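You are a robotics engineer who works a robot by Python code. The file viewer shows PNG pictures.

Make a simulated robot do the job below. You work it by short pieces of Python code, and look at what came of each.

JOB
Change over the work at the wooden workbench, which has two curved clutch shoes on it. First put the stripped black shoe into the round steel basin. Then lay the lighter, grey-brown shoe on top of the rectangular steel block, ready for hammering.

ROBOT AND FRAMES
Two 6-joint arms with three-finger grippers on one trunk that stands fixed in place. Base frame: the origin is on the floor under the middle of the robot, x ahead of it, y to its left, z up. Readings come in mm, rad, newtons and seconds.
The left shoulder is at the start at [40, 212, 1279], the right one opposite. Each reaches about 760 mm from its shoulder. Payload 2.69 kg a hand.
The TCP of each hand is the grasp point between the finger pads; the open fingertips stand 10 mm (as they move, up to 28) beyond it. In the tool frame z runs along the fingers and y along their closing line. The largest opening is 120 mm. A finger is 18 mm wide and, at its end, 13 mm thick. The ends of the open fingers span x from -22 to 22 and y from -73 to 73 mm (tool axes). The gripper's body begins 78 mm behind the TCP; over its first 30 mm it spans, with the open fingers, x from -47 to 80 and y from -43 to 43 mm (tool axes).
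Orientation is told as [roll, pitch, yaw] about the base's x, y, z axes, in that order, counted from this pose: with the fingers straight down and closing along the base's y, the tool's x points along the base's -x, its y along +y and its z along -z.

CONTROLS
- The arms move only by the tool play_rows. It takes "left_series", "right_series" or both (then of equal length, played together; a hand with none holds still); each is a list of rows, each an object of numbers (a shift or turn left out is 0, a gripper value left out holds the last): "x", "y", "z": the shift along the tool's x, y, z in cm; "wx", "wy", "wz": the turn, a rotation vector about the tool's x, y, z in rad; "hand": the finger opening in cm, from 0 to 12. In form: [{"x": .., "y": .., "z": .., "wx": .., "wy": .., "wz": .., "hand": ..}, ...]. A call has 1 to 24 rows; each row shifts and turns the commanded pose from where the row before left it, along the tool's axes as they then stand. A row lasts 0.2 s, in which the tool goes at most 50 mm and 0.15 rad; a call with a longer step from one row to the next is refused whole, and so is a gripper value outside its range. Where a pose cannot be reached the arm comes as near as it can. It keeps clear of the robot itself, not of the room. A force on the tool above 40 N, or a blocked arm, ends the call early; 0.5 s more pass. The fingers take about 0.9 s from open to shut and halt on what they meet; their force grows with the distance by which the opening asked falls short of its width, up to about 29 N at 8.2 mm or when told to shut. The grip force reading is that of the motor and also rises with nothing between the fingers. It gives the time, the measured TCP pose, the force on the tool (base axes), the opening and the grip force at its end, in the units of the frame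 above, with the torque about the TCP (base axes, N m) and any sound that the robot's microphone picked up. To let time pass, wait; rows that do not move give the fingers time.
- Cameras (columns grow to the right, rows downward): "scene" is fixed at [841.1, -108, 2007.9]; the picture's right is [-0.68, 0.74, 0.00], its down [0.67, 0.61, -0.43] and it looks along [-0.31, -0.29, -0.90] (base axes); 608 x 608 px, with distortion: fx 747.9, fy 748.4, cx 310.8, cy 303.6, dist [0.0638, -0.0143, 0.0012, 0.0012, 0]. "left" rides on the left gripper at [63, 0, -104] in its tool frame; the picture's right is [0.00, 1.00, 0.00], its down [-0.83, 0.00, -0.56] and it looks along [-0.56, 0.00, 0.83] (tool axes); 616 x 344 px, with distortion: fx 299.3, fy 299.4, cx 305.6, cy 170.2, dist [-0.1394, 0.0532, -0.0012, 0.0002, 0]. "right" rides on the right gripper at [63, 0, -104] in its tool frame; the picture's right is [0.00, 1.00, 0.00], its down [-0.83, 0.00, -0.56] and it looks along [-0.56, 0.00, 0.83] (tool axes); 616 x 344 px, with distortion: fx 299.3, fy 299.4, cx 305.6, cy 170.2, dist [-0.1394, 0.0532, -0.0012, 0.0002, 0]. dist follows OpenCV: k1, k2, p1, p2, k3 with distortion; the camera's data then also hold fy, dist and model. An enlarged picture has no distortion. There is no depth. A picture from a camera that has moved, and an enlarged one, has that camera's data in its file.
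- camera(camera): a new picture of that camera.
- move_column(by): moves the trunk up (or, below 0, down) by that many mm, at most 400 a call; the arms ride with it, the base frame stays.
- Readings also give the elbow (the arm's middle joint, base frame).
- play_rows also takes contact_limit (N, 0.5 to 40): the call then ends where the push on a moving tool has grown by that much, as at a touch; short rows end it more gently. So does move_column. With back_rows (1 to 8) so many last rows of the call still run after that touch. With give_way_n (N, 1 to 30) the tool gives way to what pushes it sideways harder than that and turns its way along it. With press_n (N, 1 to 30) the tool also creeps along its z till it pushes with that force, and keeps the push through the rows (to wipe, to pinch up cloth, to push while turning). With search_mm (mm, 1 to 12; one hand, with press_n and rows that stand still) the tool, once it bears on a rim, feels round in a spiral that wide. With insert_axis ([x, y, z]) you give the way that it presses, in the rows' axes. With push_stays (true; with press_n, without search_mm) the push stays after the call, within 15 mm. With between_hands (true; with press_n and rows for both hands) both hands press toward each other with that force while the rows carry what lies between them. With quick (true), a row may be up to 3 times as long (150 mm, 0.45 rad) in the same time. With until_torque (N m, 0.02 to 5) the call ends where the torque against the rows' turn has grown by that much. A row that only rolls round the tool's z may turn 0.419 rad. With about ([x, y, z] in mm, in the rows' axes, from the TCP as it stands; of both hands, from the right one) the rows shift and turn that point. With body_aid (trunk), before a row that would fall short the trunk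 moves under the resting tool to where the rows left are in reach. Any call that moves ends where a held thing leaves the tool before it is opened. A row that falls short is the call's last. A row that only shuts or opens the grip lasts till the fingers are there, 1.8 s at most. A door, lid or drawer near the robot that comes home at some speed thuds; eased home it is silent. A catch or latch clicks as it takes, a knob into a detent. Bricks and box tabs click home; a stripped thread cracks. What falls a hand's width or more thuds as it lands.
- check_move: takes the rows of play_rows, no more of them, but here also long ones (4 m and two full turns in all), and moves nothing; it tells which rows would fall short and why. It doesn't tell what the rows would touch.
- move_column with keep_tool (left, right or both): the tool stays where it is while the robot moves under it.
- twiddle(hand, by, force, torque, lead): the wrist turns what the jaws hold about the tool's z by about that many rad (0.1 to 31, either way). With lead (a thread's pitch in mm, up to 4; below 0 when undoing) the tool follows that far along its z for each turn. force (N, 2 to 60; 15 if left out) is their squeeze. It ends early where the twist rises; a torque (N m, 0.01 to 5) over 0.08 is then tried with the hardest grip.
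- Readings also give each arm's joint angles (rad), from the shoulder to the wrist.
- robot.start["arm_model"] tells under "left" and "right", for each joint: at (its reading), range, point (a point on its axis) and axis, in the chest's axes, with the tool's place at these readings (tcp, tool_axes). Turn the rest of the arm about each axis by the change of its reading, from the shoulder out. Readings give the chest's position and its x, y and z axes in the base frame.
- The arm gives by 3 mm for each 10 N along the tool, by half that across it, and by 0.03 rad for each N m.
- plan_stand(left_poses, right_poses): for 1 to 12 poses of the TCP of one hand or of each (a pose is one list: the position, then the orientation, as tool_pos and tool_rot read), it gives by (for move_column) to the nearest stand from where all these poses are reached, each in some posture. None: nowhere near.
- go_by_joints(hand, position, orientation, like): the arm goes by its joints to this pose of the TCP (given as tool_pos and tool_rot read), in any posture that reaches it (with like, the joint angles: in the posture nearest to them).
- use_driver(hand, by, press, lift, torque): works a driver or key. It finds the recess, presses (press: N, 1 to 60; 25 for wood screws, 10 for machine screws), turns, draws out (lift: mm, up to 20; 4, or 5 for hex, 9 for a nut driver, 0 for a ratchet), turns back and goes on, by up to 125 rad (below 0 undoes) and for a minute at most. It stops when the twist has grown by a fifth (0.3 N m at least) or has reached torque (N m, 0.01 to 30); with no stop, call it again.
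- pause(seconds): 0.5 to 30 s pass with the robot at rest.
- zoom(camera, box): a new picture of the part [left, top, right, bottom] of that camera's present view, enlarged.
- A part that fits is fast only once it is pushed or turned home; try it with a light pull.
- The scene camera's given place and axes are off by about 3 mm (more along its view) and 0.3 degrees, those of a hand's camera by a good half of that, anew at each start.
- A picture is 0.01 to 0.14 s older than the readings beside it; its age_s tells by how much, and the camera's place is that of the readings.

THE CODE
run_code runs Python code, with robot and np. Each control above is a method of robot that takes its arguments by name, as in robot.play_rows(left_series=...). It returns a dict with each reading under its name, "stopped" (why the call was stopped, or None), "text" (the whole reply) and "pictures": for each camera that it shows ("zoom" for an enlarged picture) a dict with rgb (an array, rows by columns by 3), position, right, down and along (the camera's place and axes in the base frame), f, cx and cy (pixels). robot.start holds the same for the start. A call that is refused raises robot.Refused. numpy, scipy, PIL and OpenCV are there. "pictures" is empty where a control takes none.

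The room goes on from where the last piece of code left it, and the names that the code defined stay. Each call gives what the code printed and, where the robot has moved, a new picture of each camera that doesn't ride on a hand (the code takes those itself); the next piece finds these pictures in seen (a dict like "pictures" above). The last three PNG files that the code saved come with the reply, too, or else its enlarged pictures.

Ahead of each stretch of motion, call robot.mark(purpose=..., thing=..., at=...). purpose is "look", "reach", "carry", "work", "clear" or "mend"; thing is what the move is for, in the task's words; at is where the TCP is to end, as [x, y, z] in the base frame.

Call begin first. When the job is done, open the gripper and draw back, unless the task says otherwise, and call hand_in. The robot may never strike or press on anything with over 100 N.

Request:
begin()

```text
The code runs in /workdir/runs/start0.
t: 0.0
left_tool_pos: [553.7, 211.0, 994.8]
left_tool_rot: [0.001, 0.001, 0.0]
left_contact_force: [-0.5, 0.5, -0.2]
left_torque: [0.01, -0.06, 0.01]
left_grip_width: 120.2
left_gripper_force: 0.2
left_joint angles: [1.11, 0.0, 0.0, 0.752, 0.0, -1.862, 0.0]
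left_elbow: [320.2, 212.1, 1176.4]
right_tool_pos: [237.8, -364.5, 1257.6]
right_tool_rot: [-0.001, -0.001, 0.002]
right_contact_force: [0.2, -0.3, -0.4]
right_torque: [0.0, -0.02, 0.02]
right_grip_width: 120.0
right_gripper_force: 0.0
right_joint angles: [0.314, 2.272, 0.0, 2.082, 2.327, -1.539, 0.382]
right_elbow: [8.3, -434.2, 1467.0]
trunk travel left (down, up): [-405.0, 92.0]
chest position: [-0.4, 1.2, 1277.6]
chest axes: [[1.0, 0.0004, -0.0002], [-0.0004, 1.0, 0.0001], [0.0002, -0.0001, 1.0]]
at 0 s; pictures: scene
```

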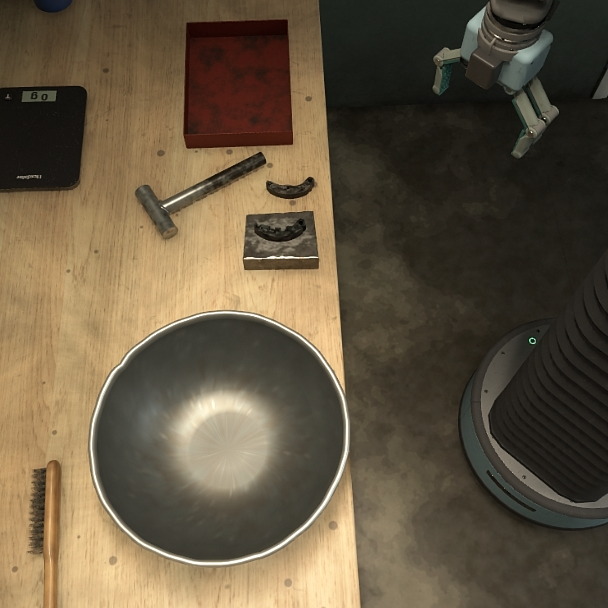

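```python
from PIL import Image
import json
print(robot.start.keys())
print(robot.start['arm_model'])
z=robot.zoom(camera='scene',box=[230,160,340,280])
p=z['pictures']['zoom']
print({k:v for k,v in p.items() if k!='rgb'},p['rgb'].shape)
Image.fromarray(p['rgb']).save('z.png')
for c in ['left','right']:
    r=robot.camera(camera=c)
    q=r['pictures'][c]
    print({k:v for k,v in q.items() if k!='rgb'})
    Image.fromarray(q['rgb']).save(c+'.png')
print({k:v for k,v in robot.start['pictures']['scene'].items() if k!='rgb'})
```

```text
dict_keys(['stopped', 'text', 't', 'left_tool_pos', 'left_tool_rot', 'left_contact_force', 'left_torque', 'left_grip_width', 'left_gripper_force', 'left_joint angles', 'left_elbow', 'right_tool_pos', 'right_tool_rot', 'right_contact_force', 'right_torque', 'right_grip_width', 'right_gripper_force', 'right_joint angles', 'right_elbow', 'trunk travel left (down, up)', 'chest position', 'chest axes', 'pictures', 'arm_model'])
{'left': {'at': [1.11003, 0.00017, 0.0, 0.75171, 0.00017, -1.86174, 0.00017], 'range': [[-1.15192, 2.96706], [-0.40143, 2.56563], [0.0, 0.0], [0.03491, 2.51327], [-2.86234, 2.86234], [-2.00713, 2.00713], [-3.00197, 3.00197]], 'point': [[39.8, 147.5, 0.1], [39.8, 212.2, 0.1], [118.6, 212.2, -39.0], [314.7, 212.2, -105.4], [395.9, 212.2, -110.0], [551.5, 212.2, -63.4], [551.5, 212.2, -118.4]], 'axis': [[0.0, -1.0, 0.0001], [0.4445, 0.0001, 0.8958], [0.0, 0.0, 0.0], [0.0001, -1.0, 0.0001], [-0.9579, -0.0001, -0.287], [0.0, -1.0, 0.0002], [-0.0002, 0.0002, 1.0]], 'slides': [False, False, False, False, False, False, False], 'tcp': [551.5, 212.2, -283.8], 'tool_axes': [[-1.0, -0.0003, -0.0002], [-0.0003, 1.0, -0.0002], [0.0002, -0.0002, -1.0]]}, 'right': {'at': [0.31433, 2.27224, 0.0, 2.08183, 2.32652, -1.54025, 0.3824], 'range':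 [[-1.15192, 2.96706], [-0.40143, 2.56563], [0.0, 0.0], [0.03491, 2.51327], [-2.86234, 2.86234], [-2.00713, 2.00713], [-3.00197, 3.00197]], 'point': [[39.8, -147.2, 0.1], [39.8, -211.9, 0.1], [22.2, -279.1, 54.1], [7.6, -435.8, 188.6], [86.6, -425.7, 205.3], [237.1, -365.0, 200.4], [237.2, -365.1, 145.4]], 'axis': [[0.0, -1.0, 0.0001], [-0.9509, 0.0, -0.3094], [0.0, 0.0, 0.0], [-0.2364, 0.6453, 0.7264], [0.9271, 0.3737, -0.0303], [0.3739, -0.9275, 0.0014], [0.0008, -0.0012, -1.0]], 'slides': [False, False, False, False, False, False, False], 'tcp': [237.3, -365.3, -20.0], 'tool_axes': [[-1.0, -0.0007, -0.0008], [-0.0007, 1.0, -0.0012], [0.0008, -0.0012, -1.0]]}}
{'position': array([ 841.1, -108. , 2007.9]), 'right': array([-0.6756,  0.7373,  0.    ]), 'down': array([ 0.6669,  0.6111, -0.4264]), 'along': array([-0.3144, -0.288 , -0.9045]), 'f': 3799.9, 'cx': 434.9, 'cy': 727.9, 'age_s': 0.028} (608, 608, 3)
{'position': array([ 487.7,  212.1, 1098.2]), 'right': array([3.9e-03, 1.0e+00, 3.0e-04]), 'down': array([ 0.831 , -0.0034,  0.5562]), 'along': array([ 0.5562, -0.002 , -0.831 ]), 'f': 299.3, 'cx': 305.6, 'cy': 170.2, 'fy': 299.4, 'dist': array([-0.1394,  0.0532, -0.0012,  0.0002,  0.    ]), 'model': 'radial', 'age_s': 0.044}
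{'position': array([ 174.8, -366.4, 1362.8]), 'right': array([-5.8e-03,  1.0e+00,  2.0e-04]), 'down': array([0.8304, 0.0047, 0.5572]), 'along': array([ 0.5572,  0.0034, -0.8304]), 'f': 299.3, 'cx': 305.6, 'cy': 170.2, 'fy': 299.4, 'dist': array([-0.1394,  0.0532, -0.0012,  0.0002,  0.    ]), 'model': 'radial', 'age_s': 0.043}
{'position': array([ 841.1, -108. , 2007.9]), 'right': array([-0.6756,  0.7373,  0.    ]), 'down': array([ 0.6669,  0.6111, -0.4264]), 'along': array([-0.3144, -0.288 , -0.9045]), 'f': 747.9, 'cx': 310.8, 'cy': 303.6, 'fy': 748.4, 'dist': array([ 0.0638, -0.0143,  0.0012,  0.0012,  0.    ]), 'model': 'radial', 'age_s': 0.028}
at 0 s; pictures: z.png, left.png, right.png
```

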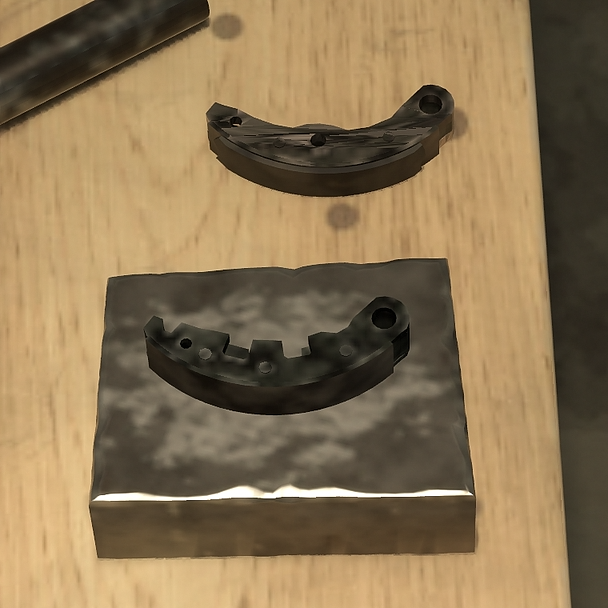

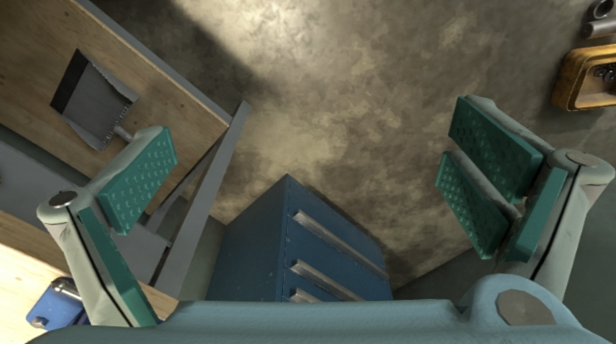

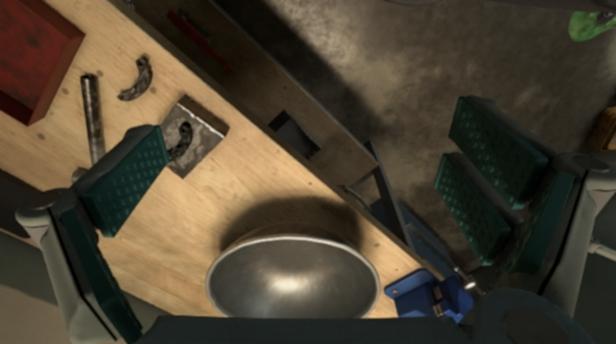

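```python
import cv2
Z={}
def zoom(cam,box,name):
    p=robot.zoom(camera=cam,box=box)['pictures']['zoom']
    Z[name]=p
    Image.fromarray(p['rgb']).save(name+'.png')
    print(name,p['rgb'].shape,p['f'],p['cx'],p['cy'])
    return p
Z['s0']=p
zoom('right',[100,40,240,190],'r0')
zoom('scene',[255,165,325,215],'s1')
zoom('scene',[240,200,325,275],'s2')
```

```text
r0 (346, 616, 3) 641.6 617.0 300.8
s1 (608, 608, 3) 6506.6 484.9 1290.5
s2 (608, 608, 3) 5349.1 506.1 776.3
at 0 s; pictures: r0.png, s1.png, s2.png
```

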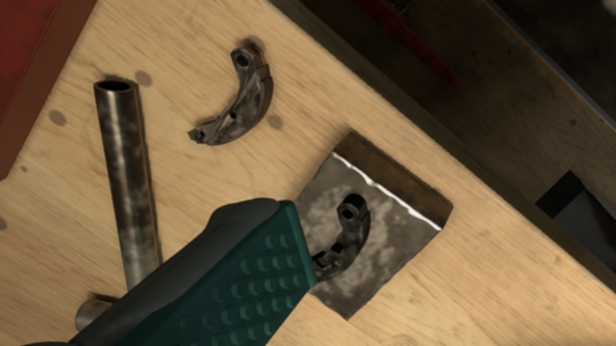

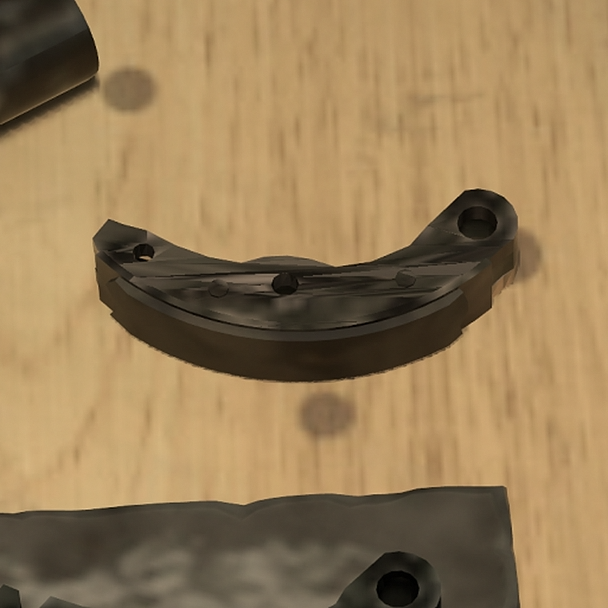

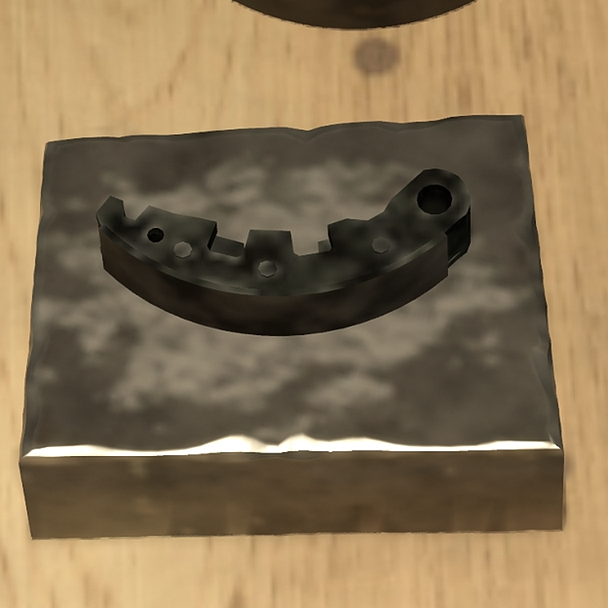

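```python
zoom('right',[105,45,185,110],'r1')
zoom('right',[150,90,240,180],'r2')
zoom('right',[190,200,400,330],'r3')
def ray(p,uv):
    u,v=uv
    if 'dist' in p:
        K=np.array([[p['f'],0,p['cx']],[0,p.get('fy',p['f']),p['cy']],[0,0,1]])
        x,y=cv2.undistortPoints(np.array([[[u,v]]],float),K,np.array(p['dist']))[0,0]
    else:
        x=(u-p['cx'])/p['f'];y=(v-p['cy'])/p['f']
    d=np.array(p['along'])+x*np.array(p['right'])+y*np.array(p['down'])
    return np.array(p['position'],float),d/np.linalg.norm(d)
def tri(*obs):
    A=np.zeros((3,3));b=np.zeros(3);R=[]
    for p,uv in obs:
        o,d=ray(p,uv);M=np.eye(3)-np.outer(d,d);A+=M;b+=M@o;R.append((o,M))
    X=np.linalg.solve(A,b)
    return X,[round(float(np.linalg.norm(M@(X-o))),2) for o,M in R]
def onz(p,uv,z):
    o,d=ray(p,uv);return o+d*(z-o[2])/d[2]
def proj(p,X):
    X=np.atleast_2d(X)-p['position']
    c=np.stack([X@p['right'],X@p['down'],X@p['along']],1)
    K=np.array([[p['f'],0,p['cx']],[0,p.get('fy',p['f']),p['cy']],[0,0,1]])
    return cv2.projectPoints(c,np.zeros(3),np.zeros(3),K,np.array(p.get('dist',np.zeros(5)),float))[0][:,0]
np.set_printoptions(precision=1,suppress=True)
print('grey eye',tri((Z['s1'],(477,221)),(Z['r0'],(242,60))))
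print('grey mid hole',tri((Z['s1'],(285,283)),(Z['r0'],(233,114))))
print('knot1',tri((Z['s1'],(327,414)),(Z['r0'],(275,122))))
print('knot2',tri((Z['s1'],(128,89)),(Z['r0'],(143,78))))
print('black eye',tri((Z['s2'],(434,198)),(Z['r0'],(347,213))))
print('block corner top',tri((Z['s2'],(523,116)),(Z['r0'],(333,152))))
print('block corner top2',tri((Z['s2'],(563,449)),(Z['r0'],(443,229))))
print('block corner bot2',tri((Z['s2'],(562,529)),(Z['r0'],(453,205))))
print('block corner top3',tri((Z['s2'],(20,458)),(Z['r0'],(347,319))))
```

```text
r1 (346, 616, 3) 1423.6 1117.0 640.0
r2 (346, 616, 3) 1102.3 729.3 308.5
r3 (346, 616, 3) 742.4 336.5 -74.1
grey eye (array([ 283.5, -621. ,  908.6]), [0.04, 0.04])
grey mid hole (array([ 320.7, -639.3,  908.6]), [0.02, 0.02])
knot1 (array([ 331.1, -618.6,  894.2]), [0.17, 0.17])
knot2 (array([ 300.2, -704.2,  892.9]), [0.32, 0.32])
black eye (array([ 376.9, -555.8,  952. ]), [0.02, 0.02])
block corner top (array([ 338.6, -562.9,  934.7]), [0.05, 0.05])
block corner top2 (array([ 398.3, -495.5,  934.6]), [0.43, 0.43])
block corner bot2 (array([ 397.7, -496.2,  894.3]), [0.12, 0.12])
block corner top3 (array([ 483. , -586.9,  932.3]), [0.04, 0.04])
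at 0 s; pictures: r1.png, r2.png, r3.png
```

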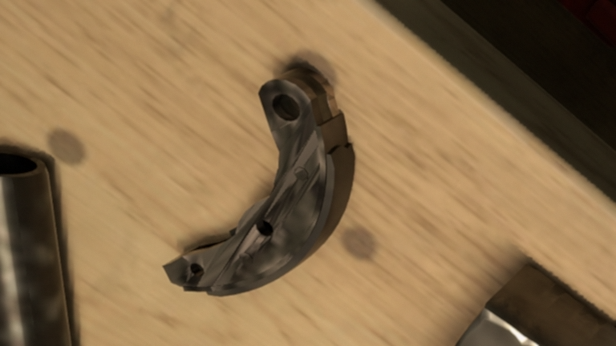

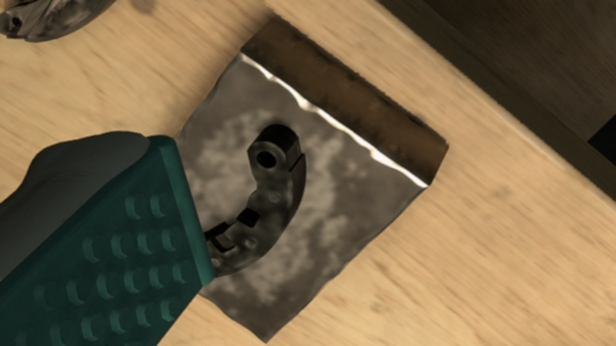

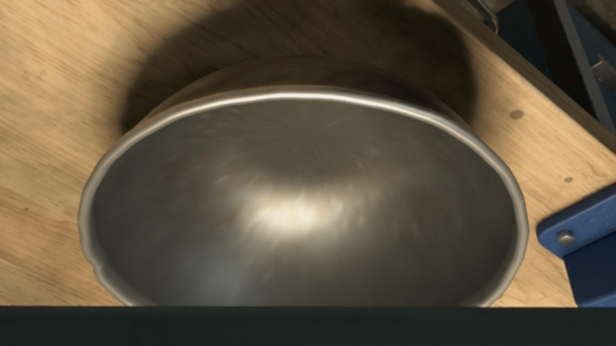

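```python
from scipy.optimize import least_squares
from PIL import ImageDraw
S=robot.start['pictures']['scene']
zoom('scene',[75,295,365,585],'s3')
def ortho(p,cx,cy,z,half=80,sc=4,grid=10):
    n=int(2*half*sc)
    ii,jj=np.mgrid[0:n,0:n]
    X=cx+half-ii/sc;Y=cy+half-jj/sc   # up = +x, left = +y
    P=np.stack([X,Y,np.full_like(X,z)],-1).reshape(-1,3)
    uv=proj(p,P).reshape(n,n,2).astype(np.float32)
    im=cv2.remap(p['rgb'],uv[...,0],uv[...,1],cv2.INTER_LINEAR)
    im=(255*(im/255.)**0.65).astype(np.uint8)
    im=Image.fromarray(im);d=ImageDraw.Draw(im,'RGBA')
    for x in range(int(np.ceil((cx-half)/grid))*grid,int(cx+half),grid):
        i=(cx+half-x)*sc;d.line([(0,i),(n,i)],fill=(0,255,255,60));d.text((0,i),str(x),fill=(255,0,0,255))
    for y in range(int(np.ceil((cy-half)/grid))*grid,int(cy+half),grid):
        j=(cy+half-y)*sc;d.line([(j,0),(j,n)],fill=(0,255,255,60));d.text((j,0),str(y),fill=(255,0,0,255))
    return im
ortho(Z['s2'],410,-575,951).save('o1.png')
ortho(Z['s0'],320,-640,909).save('o2.png')
for uv in [(523,116),(563,449),(20,458),(46,142)]: print(onz(Z['s2'],uv,934))
```

```text
s3 (608, 608, 3) 1574.2 493.8 20.1
[ 338.3 -563.2  934. ]
[ 398.1 -496.2  934. ]
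[ 483.6 -586.1  934. ]
[ 419.3 -641.1  934. ]
at 0 s; pictures: s3.png, o1.png, o2.png
```

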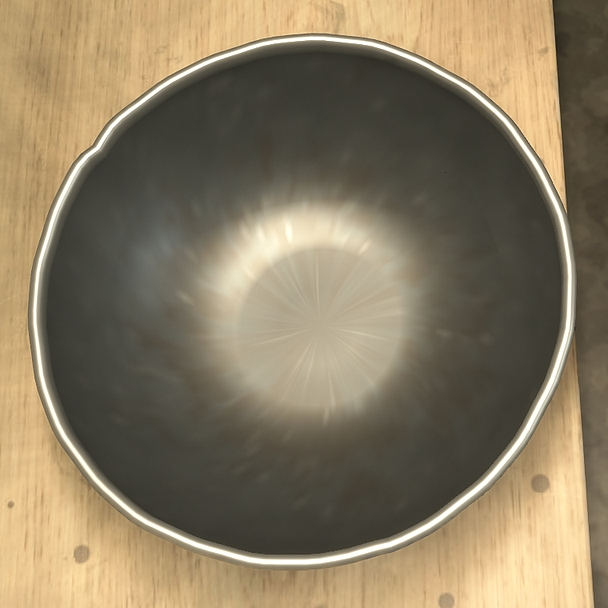

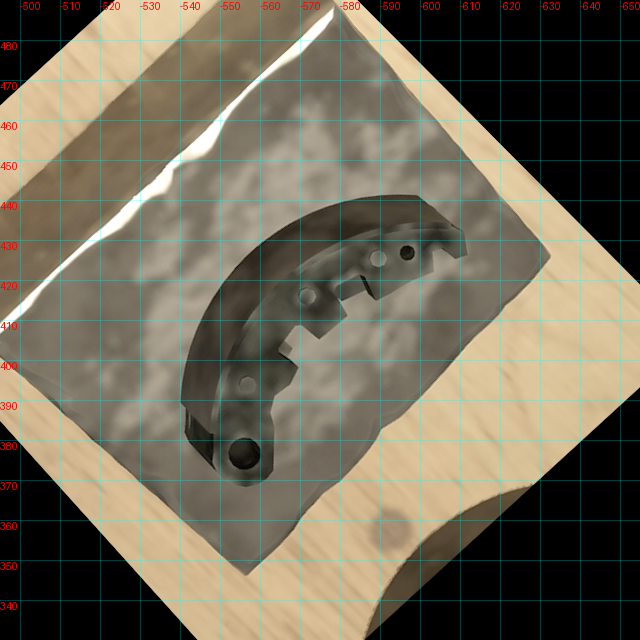

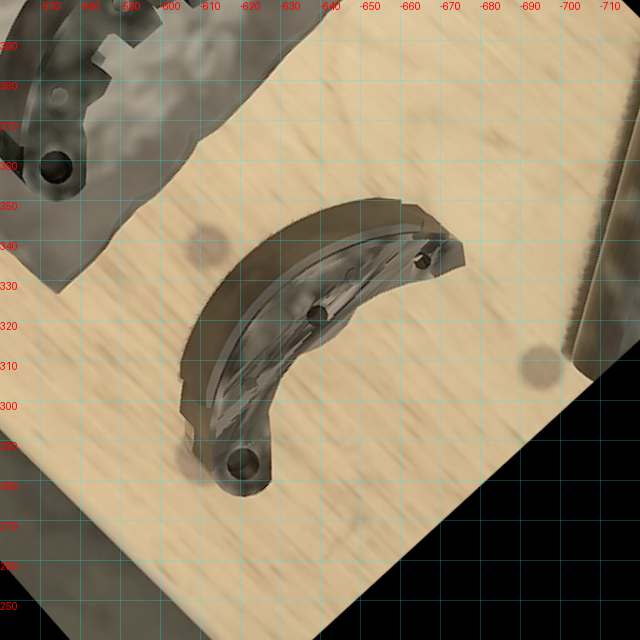

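```python
rs=[(313,38),(200,70),(120,117),(50,225),(35,320),(63,438),(150,522),(290,563),(400,542),(505,470),(570,320),(557,215),(470,92),(400,53)]
rr=[(300,95),(200,108),(130,140),(86,210),(400,107),(480,152),(521,220),(508,275)]
def res(q):
    c=q[:2];z=q[2];R=q[3]
    return [np.linalg.norm(onz(Z['s3'],u,z)[:2]-c)-R for u in rs]+[np.linalg.norm(onz(Z['r3'],u,z)[:2]-c)-R for u in rr]
f=least_squares(res,[650,-380,1020,170]);print(f.x,f.fun)
print('bottom centre',tri((Z['s3'],(320,327)),(Z['r3'],(308,147))))
print(onz(Z['s3'],(320,327),898),onz(Z['s3'],(405,327),898),onz(Z['s3'],(238,327),898))
from scipy.spatial.transform import Rotation as Rot
R0=np.diag([-1.,1,-1])
def Rof(rpy): return Rot.from_euler('xyz',rpy).as_matrix()@R0
def rpyof(R): return Rot.from_matrix(R@R0.T).as_euler('xyz')
for yaw in [-0.82,-0.82+np.pi]:
    print(yaw,robot.plan_stand(right_poses=[[413,-573,950,0,0,yaw],[322,-638,910,0,0,yaw],[650,-380,930,0,0,yaw]])['text'])
    for P in [[413,-573,950],[322,-638,910],[650,-380,930]]:
        print(P,robot.plan_stand(right_poses=[P+[0,0,yaw]])['text'])
```

```text
[ 717.8 -388.6 1012.8  172.9] [ 2.  -3.   1.4  0.2 -0.7  1.4 -1.7 -0.7  0.7  2.9  1.3 -1.1 -1.   0.8
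 -1.3 -0.2  1.5 -0.5  1.2 -1.8 -1.3 -0.3]
bottom centre (array([ 719.5, -387.4,  912.4]), [1.79, 1.79])
[ 717.7 -389.2  898. ] [ 676.7 -344.5  898. ] [ 757.3 -432.4  898. ]
-0.82 by: None
[413, -573, 950] by: None
[322, -638, 910] by: None
[650, -380, 930] by: None
2.3215926535897933 by: None
[413, -573, 950] by: None
[322, -638, 910] by: None
[650, -380, 930] by: None
at 0 s; pictures: scene
```

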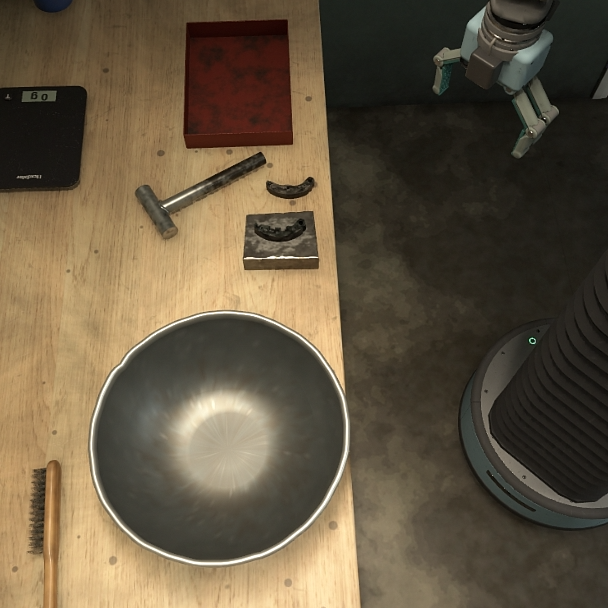

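```python
AM=robot.start['arm_model']
chest0=np.array(robot.start['chest position']);CA=np.array(robot.start['chest axes']).T
def fk(q,side='right',chest=None,pts=False):
    m=AM[side];chest=chest0 if chest is None else chest
    R=np.eye(3);t=np.zeros(3);PP=[]
    for i in range(7):
        a=np.array(m['axis'][i]);p=np.array(m['point'][i])
        PP.append(chest+CA@(R@p+t))
        if np.linalg.norm(a)<.5: continue
        Ri=Rot.from_rotvec(a/np.linalg.norm(a)*(q[i]-m['at'][i])).as_matrix()
        t=t+R@(p-Ri@p);R=R@Ri
    P=chest+CA@(R@np.array(m['tcp'])+t);RR=CA@R@np.array(m['tool_axes']).T
    return (P,RR,np.array(PP)) if pts else (P,RR)
idx=[0,1,3,4,5,6]
def ik(P,R,q0,side='right',chest=None):
    rg=np.array(AM[side]['range'])[idx]
    def full(x):
        q=np.zeros(7);q[idx]=x;return q
    def r(x):
        p,rr=fk(full(x),side,chest)
        return np.r_[p-P,200*Rot.from_matrix(rr@R.T).as_rotvec()]
    x0=np.clip(np.array(q0)[idx],rg[:,0]+1e-4,rg[:,1]-1e-4)
    s=least_squares(r,x0,bounds=(rg[:,0],rg[:,1]),max_nfev=60)
    return full(s.x),np.linalg.norm(s.fun)
np.set_printoptions(precision=2,suppress=True)
q0=np.array(robot.start['right_joint angles'])
print(fk(q0,pts=True))
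print(fk(np.zeros(7),pts=True))
r=robot.plan_stand(right_poses=[[413,-573,950,0,0,-0.75]]);print({k:v for k,v in r.items() if k!='pictures'})
r=robot.plan_stand(right_poses=[[237.8,-364.5,1257,0,0,0]]);print({k:v for k,v in r.items() if k!='pictures'})
rng=np.random.default_rng(0)
rg=np.array(AM['right']['range'])
def allik(P,R,chest=None,n=14,side='right'):
    out=[];best=1e9
    for k in range(n):
        q,e=ik(np.array(P,float),R,q0 if k==0 else rng.uniform(rg[:,0],rg[:,1]),side,chest)
        best=min(best,e)
        if e<1 and not any(np.abs(q-o).max()<.05 for o in out): out.append(q)
    return out,best
for P in [[413,-573,950],[322,-638,910],[690,-389,930]]:
    o,b=allik(P,Rof([0,0,-.75]))
    print(P,b)
    for q in o: print('  ',q,fk(q,pts=True)[2][3])
```

```text
(array([ 237.23, -363.76, 1257.39]), array([[-1., -0.,  0.],
       [-0.,  1.,  0.],
       [-0., -0., -1.]]), array([[  39.46, -145.98, 1277.68],
       [  39.48, -210.68, 1277.67],
       [  21.95, -277.91, 1331.66],
       [   7.49, -434.66, 1466.11],
       [  86.5 , -424.52, 1482.77],
       [ 236.96, -363.73, 1477.79],
       [ 237.07, -363.76, 1422.79]]))
(array([  39.57, -210.65,  525.27]), array([[-1., -0.,  0.],
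       [-0.,  1.,  0.],
       [-0.,  0., -1.]]), array([[  39.46, -145.98, 1277.68],
       [  39.48, -210.68, 1277.67],
       [  39.46, -210.7 , 1189.68],
       [  67.2 , -210.7 ,  984.53],
       [  39.48, -210.67,  908.02],
       [  39.52, -210.62,  745.67],
       [  39.57, -210.67,  690.67]]))
{'stopped': None, 'text': 'by: None', 'by': None}
{'stopped': None, 'text': 'by: 0.0', 'by': 0.0}
[413, -573, 950] 3.3205201390456604e-13
   [ 1.02  0.77  0.    0.44  0.37 -1.59  0.07] [ 233.16 -414.64 1190.53]
[322, -638, 910] 1.954835831885909e-13
   [ 0.8   0.95  0.    0.38  0.61 -1.46 -0.11] [ 181.29 -449.18 1179.12]
   [ 1.06  0.93  0.    0.04  0.42 -1.31 -0.23] [ 205.85 -445.75 1216.27]
[690, -389, 930] 106.49485376967448
at 0 s; pictures: scene
```

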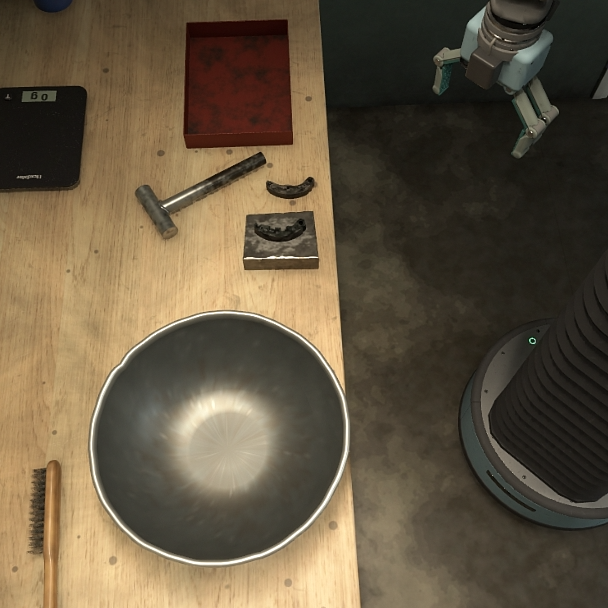

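```python
p=zoom('scene',[415,0,585,170],'g0')
im=Image.fromarray((255*(p['rgb']/255.)**0.7).astype(np.uint8)).resize((1216,1216),Image.LANCZOS);d=ImageDraw.Draw(im)
P0=np.array(robot.start['right_tool_pos']);RR0=Rof(robot.start['right_tool_rot'])
def T(v): return P0+np.atleast_2d(v)@RR0.T
for zz,col in [(-78,'red'),(-108,'yellow')]:
    uv=proj(p,T([[-47,-43,zz],[80,-43,zz],[80,43,zz],[-47,43,zz],[-47,-43,zz]]))*2
    d.line([tuple(u) for u in uv],fill=col)
uv=proj(p,T([[0,0,-k] for k in range(0,221,20)]))*2
for k,u in enumerate(uv): d.ellipse([u[0]-2,u[1]-2,u[0]+2,u[1]+2],fill='cyan');d.text(tuple(u),str(k*20),fill='cyan')
u=proj(p,T([63,0,-104]))[0]*2;d.ellipse([u[0]-3,u[1]-3,u[0]+3,u[1]+3],fill='magenta')
im.save('g0a.png')
```

```text
g0 (608, 608, 3) 2703.2 -372.3 1085.9
at 0 s; pictures: g0.png, g0a.png
```

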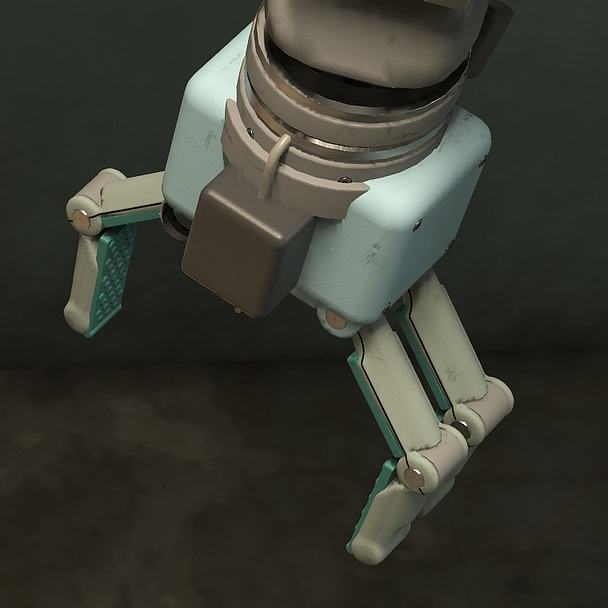

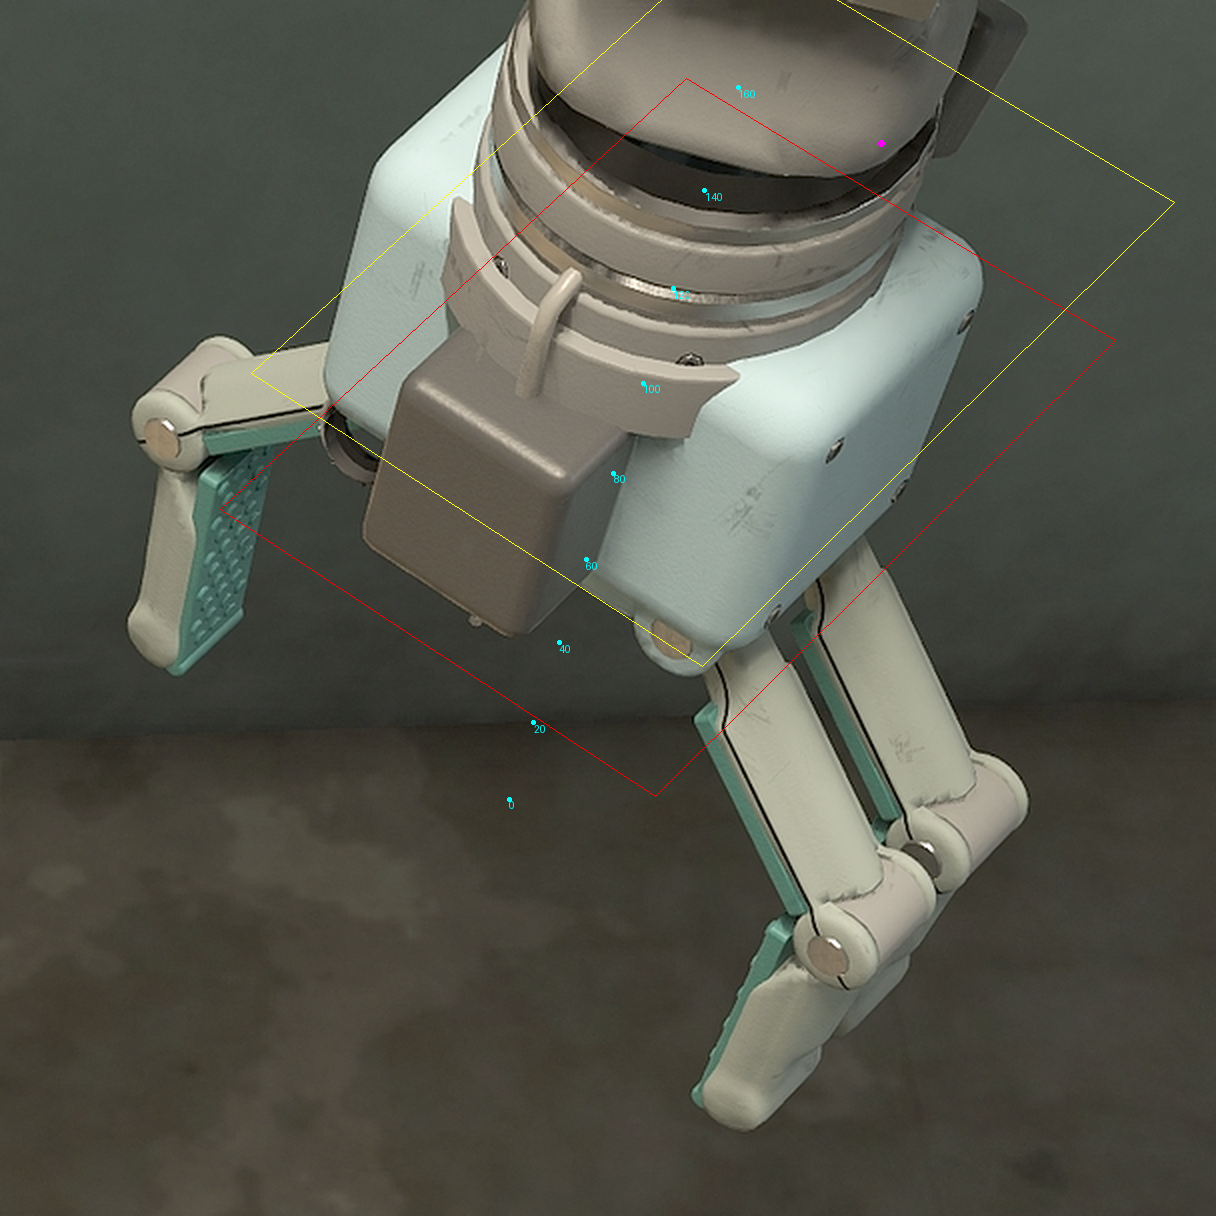

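```python
def rows_from(P,R,poses):
    rows=[]
    for pose in poses:
        P2,R2=np.array(pose[0],float),pose[1]
        d=R.T@(P2-P)/10;w=Rot.from_matrix(R.T@R2).as_rotvec()
        row=dict(x=float(d[0]),y=float(d[1]),z=float(d[2]),wx=float(w[0]),wy=float(w[1]),wz=float(w[2]))
        if len(pose)>2 and pose[2] is not None: row['hand']=float(pose[2])
        rows.append(row);P,R=P2,R2
    return rows
PL=np.array(robot.start['left_tool_pos']);RL=Rof(robot.start['left_tool_rot'])
for dd in [520,525,530,534,538]:
    r=robot.check_move(left_series=rows_from(PL,RL,[([41.5+dd,211,1040],RL)]))
    print(dd,r['text'])
p=Z['r3']
im=Image.fromarray((255*np.clip(p['rgb']/160.,0,1)**0.6).astype(np.uint8)).resize((1232,692),Image.LANCZOS);d=ImageDraw.Draw(im)
BC=np.array([717.8,-388.8])
a=np.linspace(0,2*np.pi,100)
for rr_,zz,col in [(60,894,'red'),(100,912,'yellow'),(135,945,'cyan'),(160,985,'magenta')]:
    uv=proj(p,np.c_[BC[0]+rr_*np.cos(a),BC[1]+rr_*np.sin(a),np.full(100,zz)])*2
    for u in uv: d.ellipse([u[0]-1,u[1]-1,u[0]+1,u[1]+1],fill=col)
im.save('b.png')
```

```text
520 every row is in reach
525 every row is in reach
530 every row is in reach
534 every row is in reach
538 every row is in reach
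at 0 s; pictures: scene, b.png
```

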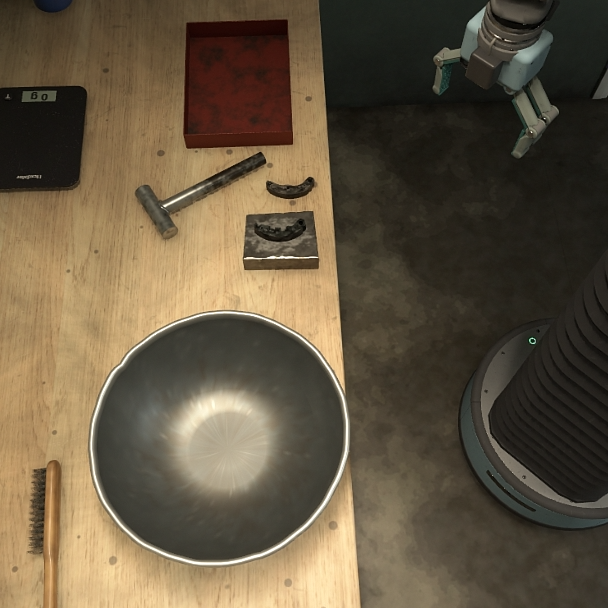

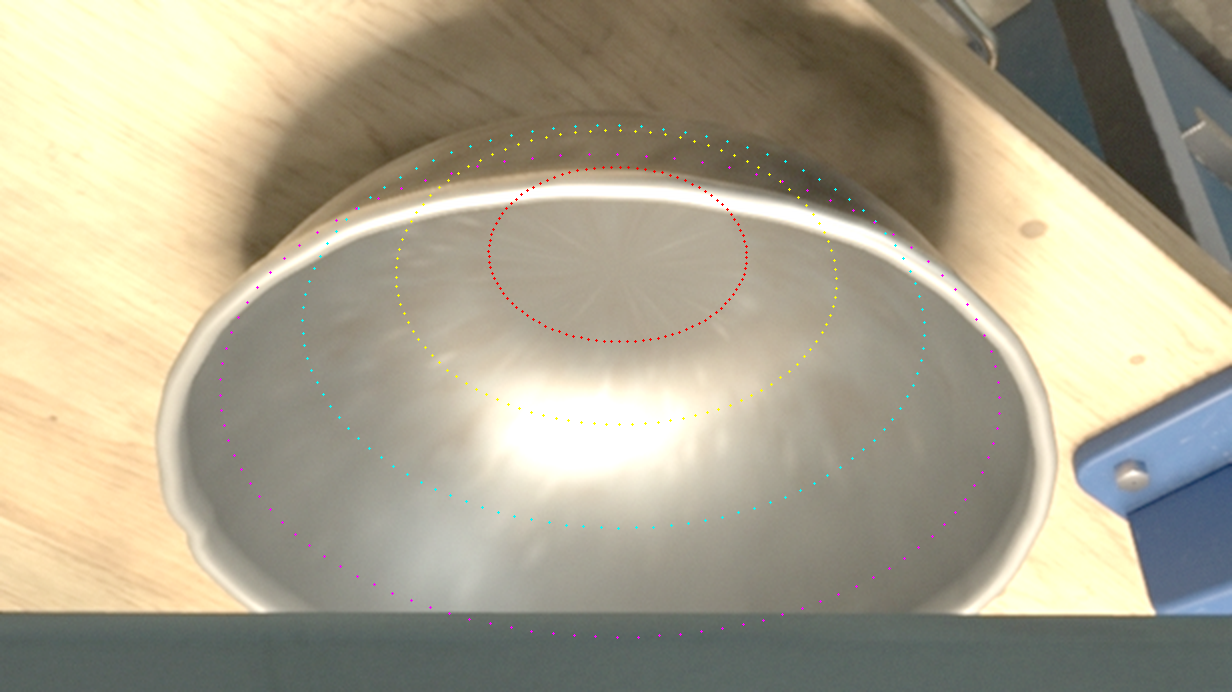

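```python
from scipy.spatial import cKDTree
def box(x0,x1,y0,y1,z0,z1,s=5):
    g=[np.linspace(a,b,max(2,int((b-a)/s)+1)) for a,b in [(x0,x1),(y0,y1),(z0,z1)]]
    P=np.stack(np.meshgrid(*g,indexing='ij'),-1).reshape(-1,3)
    m=(P[:,0]==x0)|(P[:,0]==x1)|(P[:,1]==y0)|(P[:,1]==y1)|(P[:,2]==z0)|(P[:,2]==z1)
    return P[m]
def cyl(r,z0,z1):
    return np.array([[r*np.cos(a),r*np.sin(a),z] for a in np.linspace(0,6.28,40) for z in np.arange(z0,z1+1,5)])
def parts(w):
    h=w/2
    return dict(body=box(-28,28,-43,43,-132,-78),aux=box(-47,-28,-15,15,-128,-85),cam=box(28,80,-22,22,-135,-82),
      flange=cyl(40,-220,-130),
      fing=np.r_[box(-9,9,-h-13,-h,-20,28),box(-22,22,h,h+13,-20,28),box(-9,9,-h-20,-h,-30,-10),box(-9,9,-40,-20,-78,-50),box(-22,22,20,40,-78,-50)],
      shoe=np.r_[box(-20,20,-9,9,8,25),box(-40,-25,-20,0,8,25),box(25,45,-28,0,8,25)])
prof=np.array([(0,897),(60,897),(80,901),(99,910),(118,924),(133,939),(148,962),(158,984),(166,1006),(168,1015),(173,1018),(178,1014)])
pp=np.concatenate([np.linspace(prof[i],prof[i+1],40) for i in range(len(prof)-1)]);tree=cKDTree(pp)
def clear(P,R,w=18):
    out={}
    for k,v in parts(w).items():
        W=P+v@R.T;r=np.linalg.norm(W[:,:2]-BC,axis=1)
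        d,_=tree.query(np.c_[r,W[:,2]])
        s=np.where((r<178)&(W[:,2]<np.interp(r,prof[:,0],prof[:,1])),-1,1)
        out[k]=round(float((d*s).min()),1)
    return out
SH=np.array([39.5,-210.7]);u=(BC-SH)/np.linalg.norm(BC-SH);az=np.arctan2(u[1],u[0]);print(u,az)
def Rbasin(th,extra=0):
    return Rot.from_rotvec(np.array([u[1],-u[0],0])*th).as_matrix()@Rof([0,0,az-np.pi/2+extra])
for dw in [522,528]:
  for thd in [26,30,34,38,42]:
    R=Rbasin(np.radians(thd))
    for zw in np.arange(1180,1080,-1.):
        P=np.r_[SH+u*dw,zw]+220.4*R[:,2];c=clear(P,R,34)
        if min(c['body'],c['cam'],c['flange'],c['aux'])<9 or min(c['fing'],c['shoe'])<3: break
    s=P+17*R[:,2]
    print(dw,thd,zw,P,'shoe r,z',round(np.linalg.norm(s[:2]-BC)),round(s[2]),c)
def Rgrasp(yaw,tilt):
    return Rof([0,0,yaw])@Rot.from_rotvec([0,-tilt,0]).as_matrix()
qn=np.array([1.3,.77,0,.6,.2,-1.7,0])
for by in [-70,-100,-120]:
    ch=chest0+[0,0,by]
    for P,t in [([414.7,-572.6,966],0),([412,-570,967],.07),([402,-559,1040],.1),([320.6,-632.8,925],0),([318,-630,1000],0.05)]:
        q,e=ik(np.array(P),Rgrasp(-.85,t),qn,chest=ch);print(by,P,t,q,round(e,1))
print(Rgrasp(-.85,.1))
```

```text
[ 0.97 -0.25] -0.2567721190275538
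522 26 1161.0 [ 637.84 -367.8   962.91] shoe r,z 75 948 {'body': 8.6, 'aux': 31.9, 'cam': 14.5, 'flange': 44.3, 'fing': 12.5, 'shoe': 10.0}
522 30 1142.0 [ 650.97 -371.25  951.13] shoe r,z 61 936 {'body': 8.7, 'aux': 31.7, 'cam': 12.7, 'flange': 26.1, 'fing': 9.2, 'shoe': 7.7}
522 34 1127.0 [ 663.59 -374.57  944.28] shoe r,z 47 930 {'body': 8.4, 'aux': 31.6, 'cam': 13.1, 'flange': 15.8, 'fing': 6.0, 'shoe': 6.5}
522 38 1116.0 [ 675.63 -377.73  942.32] shoe r,z 33 929 {'body': 8.4, 'aux': 32.0, 'cam': 14.0, 'flange': 13.4, 'fing': 4.8, 'shoe': 6.8}
522 42 1104.0 [ 687.03 -380.72  940.21] shoe r,z 20 928 {'body': 11.8, 'aux': 32.7, 'cam': 13.1, 'flange': 11.3, 'fing': 2.3, 'shoe': 5.9}
528 26 1148.0 [ 643.64 -369.33  949.91] shoe r,z 69 935 {'body': 8.6, 'aux': 31.3, 'cam': 11.9, 'flange': 31.4, 'fing': 4.5, 'shoe': 2.7}
528 30 1134.0 [ 656.78 -372.78  943.13] shoe r,z 55 928 {'body': 10.1, 'aux': 32.9, 'cam': 13.8, 'flange': 20.5, 'fing': 3.7, 'shoe': 2.7}
528 34 1122.0 [ 669.39 -376.09  939.28] shoe r,z 41 925 {'body': 10.4, 'aux': 33.7, 'cam': 15.1, 'flange': 15.5, 'fing': 2.3, 'shoe': 3.0}
528 38 1114.0 [ 681.43 -379.25  940.32] shoe r,z 27 927 {'body': 13.0, 'aux': 35.7, 'cam': 17.1, 'flange': 16.8, 'fing': 2.8, 'shoe': 5.6}
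528 42 1104.0 [ 692.83 -382.24  940.21] shoe r,z 14 928 {'body': 17.4, 'aux': 38.1, 'cam': 17.1, 'flange': 15.7, 'fing': 2.3, 'shoe': 5.9}
-70 [414.7, -572.6, 966] 0 [ 1.1   0.81  0.    0.66  0.35 -1.87  0.21] 0.0
-70 [412, -570, 967] 0.07 [ 0.93  0.85  0.    0.91  0.49 -1.91  0.32] 0.0
-70 [402, -559, 1040] 0.1 [ 1.21  0.83  0.    0.76  0.3  -2.01  0.2 ] 25.2
-70 [320.6, -632.8, 925] 0 [ 0.67  1.09  0.    0.81  0.79 -1.77  0.18] 0.0
-70 [318, -630, 1000] 0.05 [ 0.7   1.19  0.    1.01  0.87 -1.93  0.28] 0.0
-100 [414.7, -572.6, 966] 0 [ 1.17  0.81  0.    0.66  0.3  -1.94  0.19] 0.0
-100 [412, -570, 967] 0.07 [ 1.01  0.86  0.    0.92  0.45 -1.98  0.3 ] 0.0
-100 [402, -559, 1040] 0.1 [ 1.45  0.78  0.    0.55  0.09 -2.01  0.11] 27.7
-100 [320.6, -632.8, 925] 0 [ 0.73  1.11  0.    0.85  0.77 -1.85  0.19] 0.0
-100 [318, -630, 1000] 0.05 [ 0.8   1.19  0.    1.02  0.82 -2.01  0.26] 2.5
-120 [414.7, -572.6, 966] 0 [ 1.24  0.81  0.    0.65  0.26 -1.97  0.17] 0.0
-120 [412, -570, 967] 0.07 [ 1.09  0.85  0.    0.87  0.39 -2.01  0.26] 3.3
-120 [402, -559, 1040] 0.1 [ 1.56  0.76  0.    0.46 -0.   -2.01  0.09] 27.0
-120 [320.6, -632.8, 925] 0 [ 0.78  1.12  0.    0.86  0.74 -1.91  0.18] 0.0
-120 [318, -630, 1000] 0.05 [ 1.27  1.04  0.    0.61  0.3  -2.01 -0.04] 20.4
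[[-0.66  0.75  0.07]
 [ 0.75  0.66 -0.08]
 [-0.1   0.   -1.  ]]
at 0 s; pictures: none, as the robot has not moved
```

```python
Rg1=Rgrasp(-.85,.03)
for P in [[413,-570.5,1040],[414.3,-572.2,966]]:
    q1,e=ik(np.array(P),Rg1,qn);print(q1,e)
q1,e=ik(np.array([413,-570.5,1040]),Rg1,qn)
for s in np.linspace(0,1,11):
    P,R,pp_=fk(q0+(q1-q0)*s,pts=True);print(round(s,1),P,R[:,2],pp_[3])
print(rpyof(Rg1))
print(robot.check_move(right_series=rows_from(P0,RR0,[([413,-570.5,1040],Rg1)]))['text'])
```

```text
[ 1.02  0.83  0.    0.8   0.42 -1.91  0.26] 2.2871447516459882e-11
[ 0.92  0.79  0.    0.65  0.44 -1.69  0.24] 2.1062587301603594e-12
0.0 [ 237.23 -363.76 1257.39] [ 0.  0. -1.] [   7.49 -434.66 1466.11]
0.1 [ 273.67 -411.27 1270.81] [ 0.18 -0.03 -0.98] [   7.11 -459.48 1431.79]
0.2 [ 301.98 -461.56 1279.49] [ 0.32 -0.06 -0.95] [  12.74 -479.15 1395.62]
0.3 [ 322.82 -511.88 1278.99] [ 0.41 -0.1  -0.91] [  24.44 -493.26 1359.06]
0.4 [ 338.11 -558.26 1266.38] [ 0.46 -0.13 -0.88] [  41.96 -501.52 1323.56]
0.5 [ 350.4  -596.26 1241.04] [ 0.46 -0.15 -0.87] [  64.74 -503.77 1290.51]
0.6 [ 361.96 -621.78 1204.76] [ 0.43 -0.16 -0.89] [  91.98 -499.94 1261.13]
0.7 [ 374.23 -631.96 1161.42] [ 0.37 -0.14 -0.92] [ 122.62 -490.13 1236.48]
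0.8 [ 387.44 -625.77 1116.11] [ 0.27 -0.11 -0.96] [ 155.44 -474.54 1217.37]
0.9 [ 400.8  -604.3  1074.12] [ 0.16 -0.06 -0.99] [ 189.06 -453.49 1204.34]
1.0 [ 413.  -570.5 1040. ] [ 0.02 -0.02 -1.  ] [ 222.04 -427.41 1197.63]
[ 0.   -0.03 -0.85]
every row is in reach
at 0 s; pictures: scene
```

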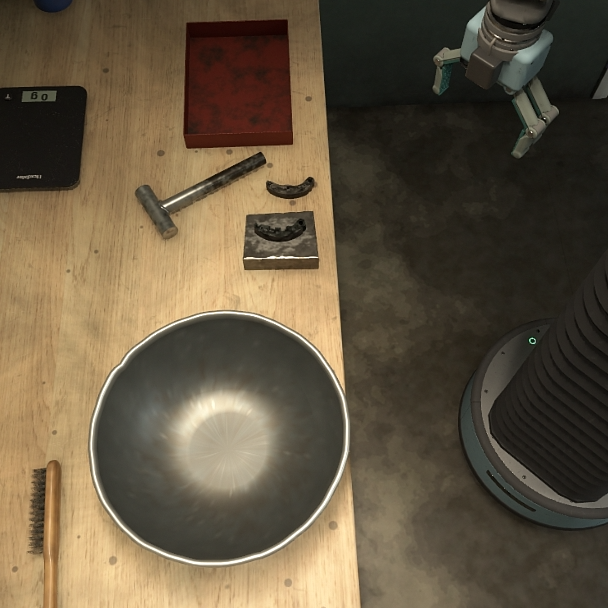

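```python
def show(r):
    global LAST
    LAST=r
    for k in ['stopped','t','right_tool_pos','right_tool_rot','right_contact_force','right_torque','right_grip_width','right_gripper_force','right_joint angles','chest position','left_tool_pos']:
        print(k,r.get(k))
    for l in r['text'].split('\n'):
        if not any(l.startswith(s) for s in ['t:','left_','right_','chest','trunk']): print('>>',l)
def cam(c,name):
    p=robot.camera(camera=c)['pictures'][c];Z[name]=p;Image.fromarray(p['rgb']).save(name+'.png');return p
robot.mark(purpose='reach',thing='stripped black shoe',at=[414,-572,966])
r=robot.go_by_joints(hand='right',position=[413,-570.5,1040],orientation=[float(v) for v in rpyof(Rg1)],like=[float(v) for v in q1])
show(r)
cam('right','h1')
zoom('scene',[200,60,440,300],'s4')
```

```text
stopped None
t 2.5
right_tool_pos [413.1, -570.8, 1039.0]
right_tool_rot [0.0, -0.029, -0.851]
right_contact_force [0.6, -0.1, 0.0]
right_torque [0.0, 0.02, -0.01]
right_grip_width 120.0
right_gripper_force 0.1
right_joint angles [1.009, 0.831, 0.0, 0.81, 0.428, -1.916, 0.267]
chest position [-0.3, 1.0, 1277.9]
left_tool_pos [553.9, 210.7, 994.7]
s4 (608, 608, 3) 1898.0 280.8 615.7
at 2 s; pictures: scene, h1.png, s4.png
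```

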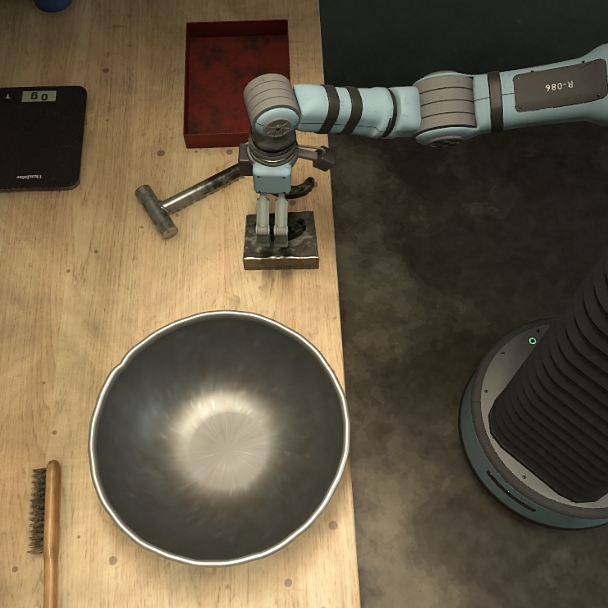

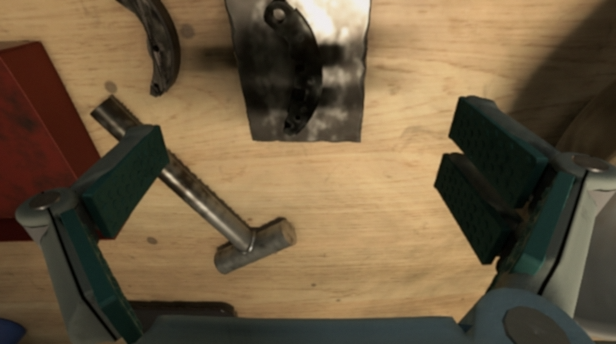

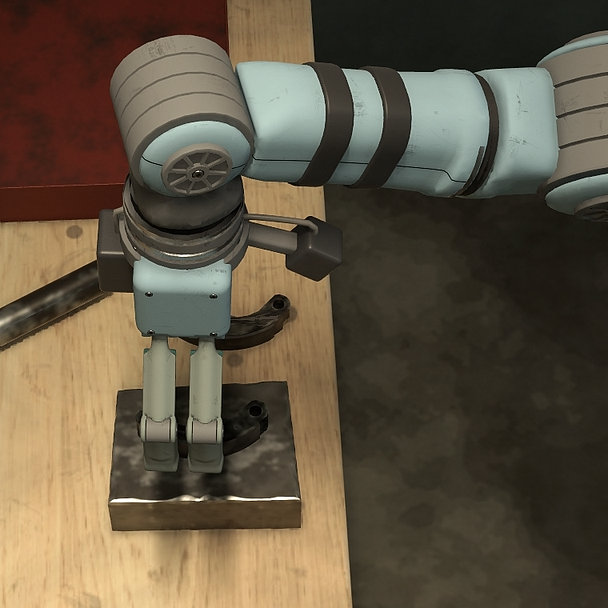

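```python
p=zoom('right',[180,0,430,150],'h1z')
Image.fromarray((255*(p['rgb']/255.)**0.55).astype(np.uint8)).resize((1232,692),Image.LANCZOS).save('h1zb.png')
ortho(p,410,-575,951).save('o1.png')
p=zoom('right',[60,0,280,125],'h1g')
ortho(p,320,-640,909).save('o2.png')
Image.open('h1zb.png').save('h1zb.png');Image.open('o1.png').save('o1.png')
```

```text
h1z (346, 616, 3) 645.1 309.4 389.9
h1g (346, 616, 3) 735.4 670.9 457.8
at 2 s; pictures: o2.png, h1zb.png, o1.png
```

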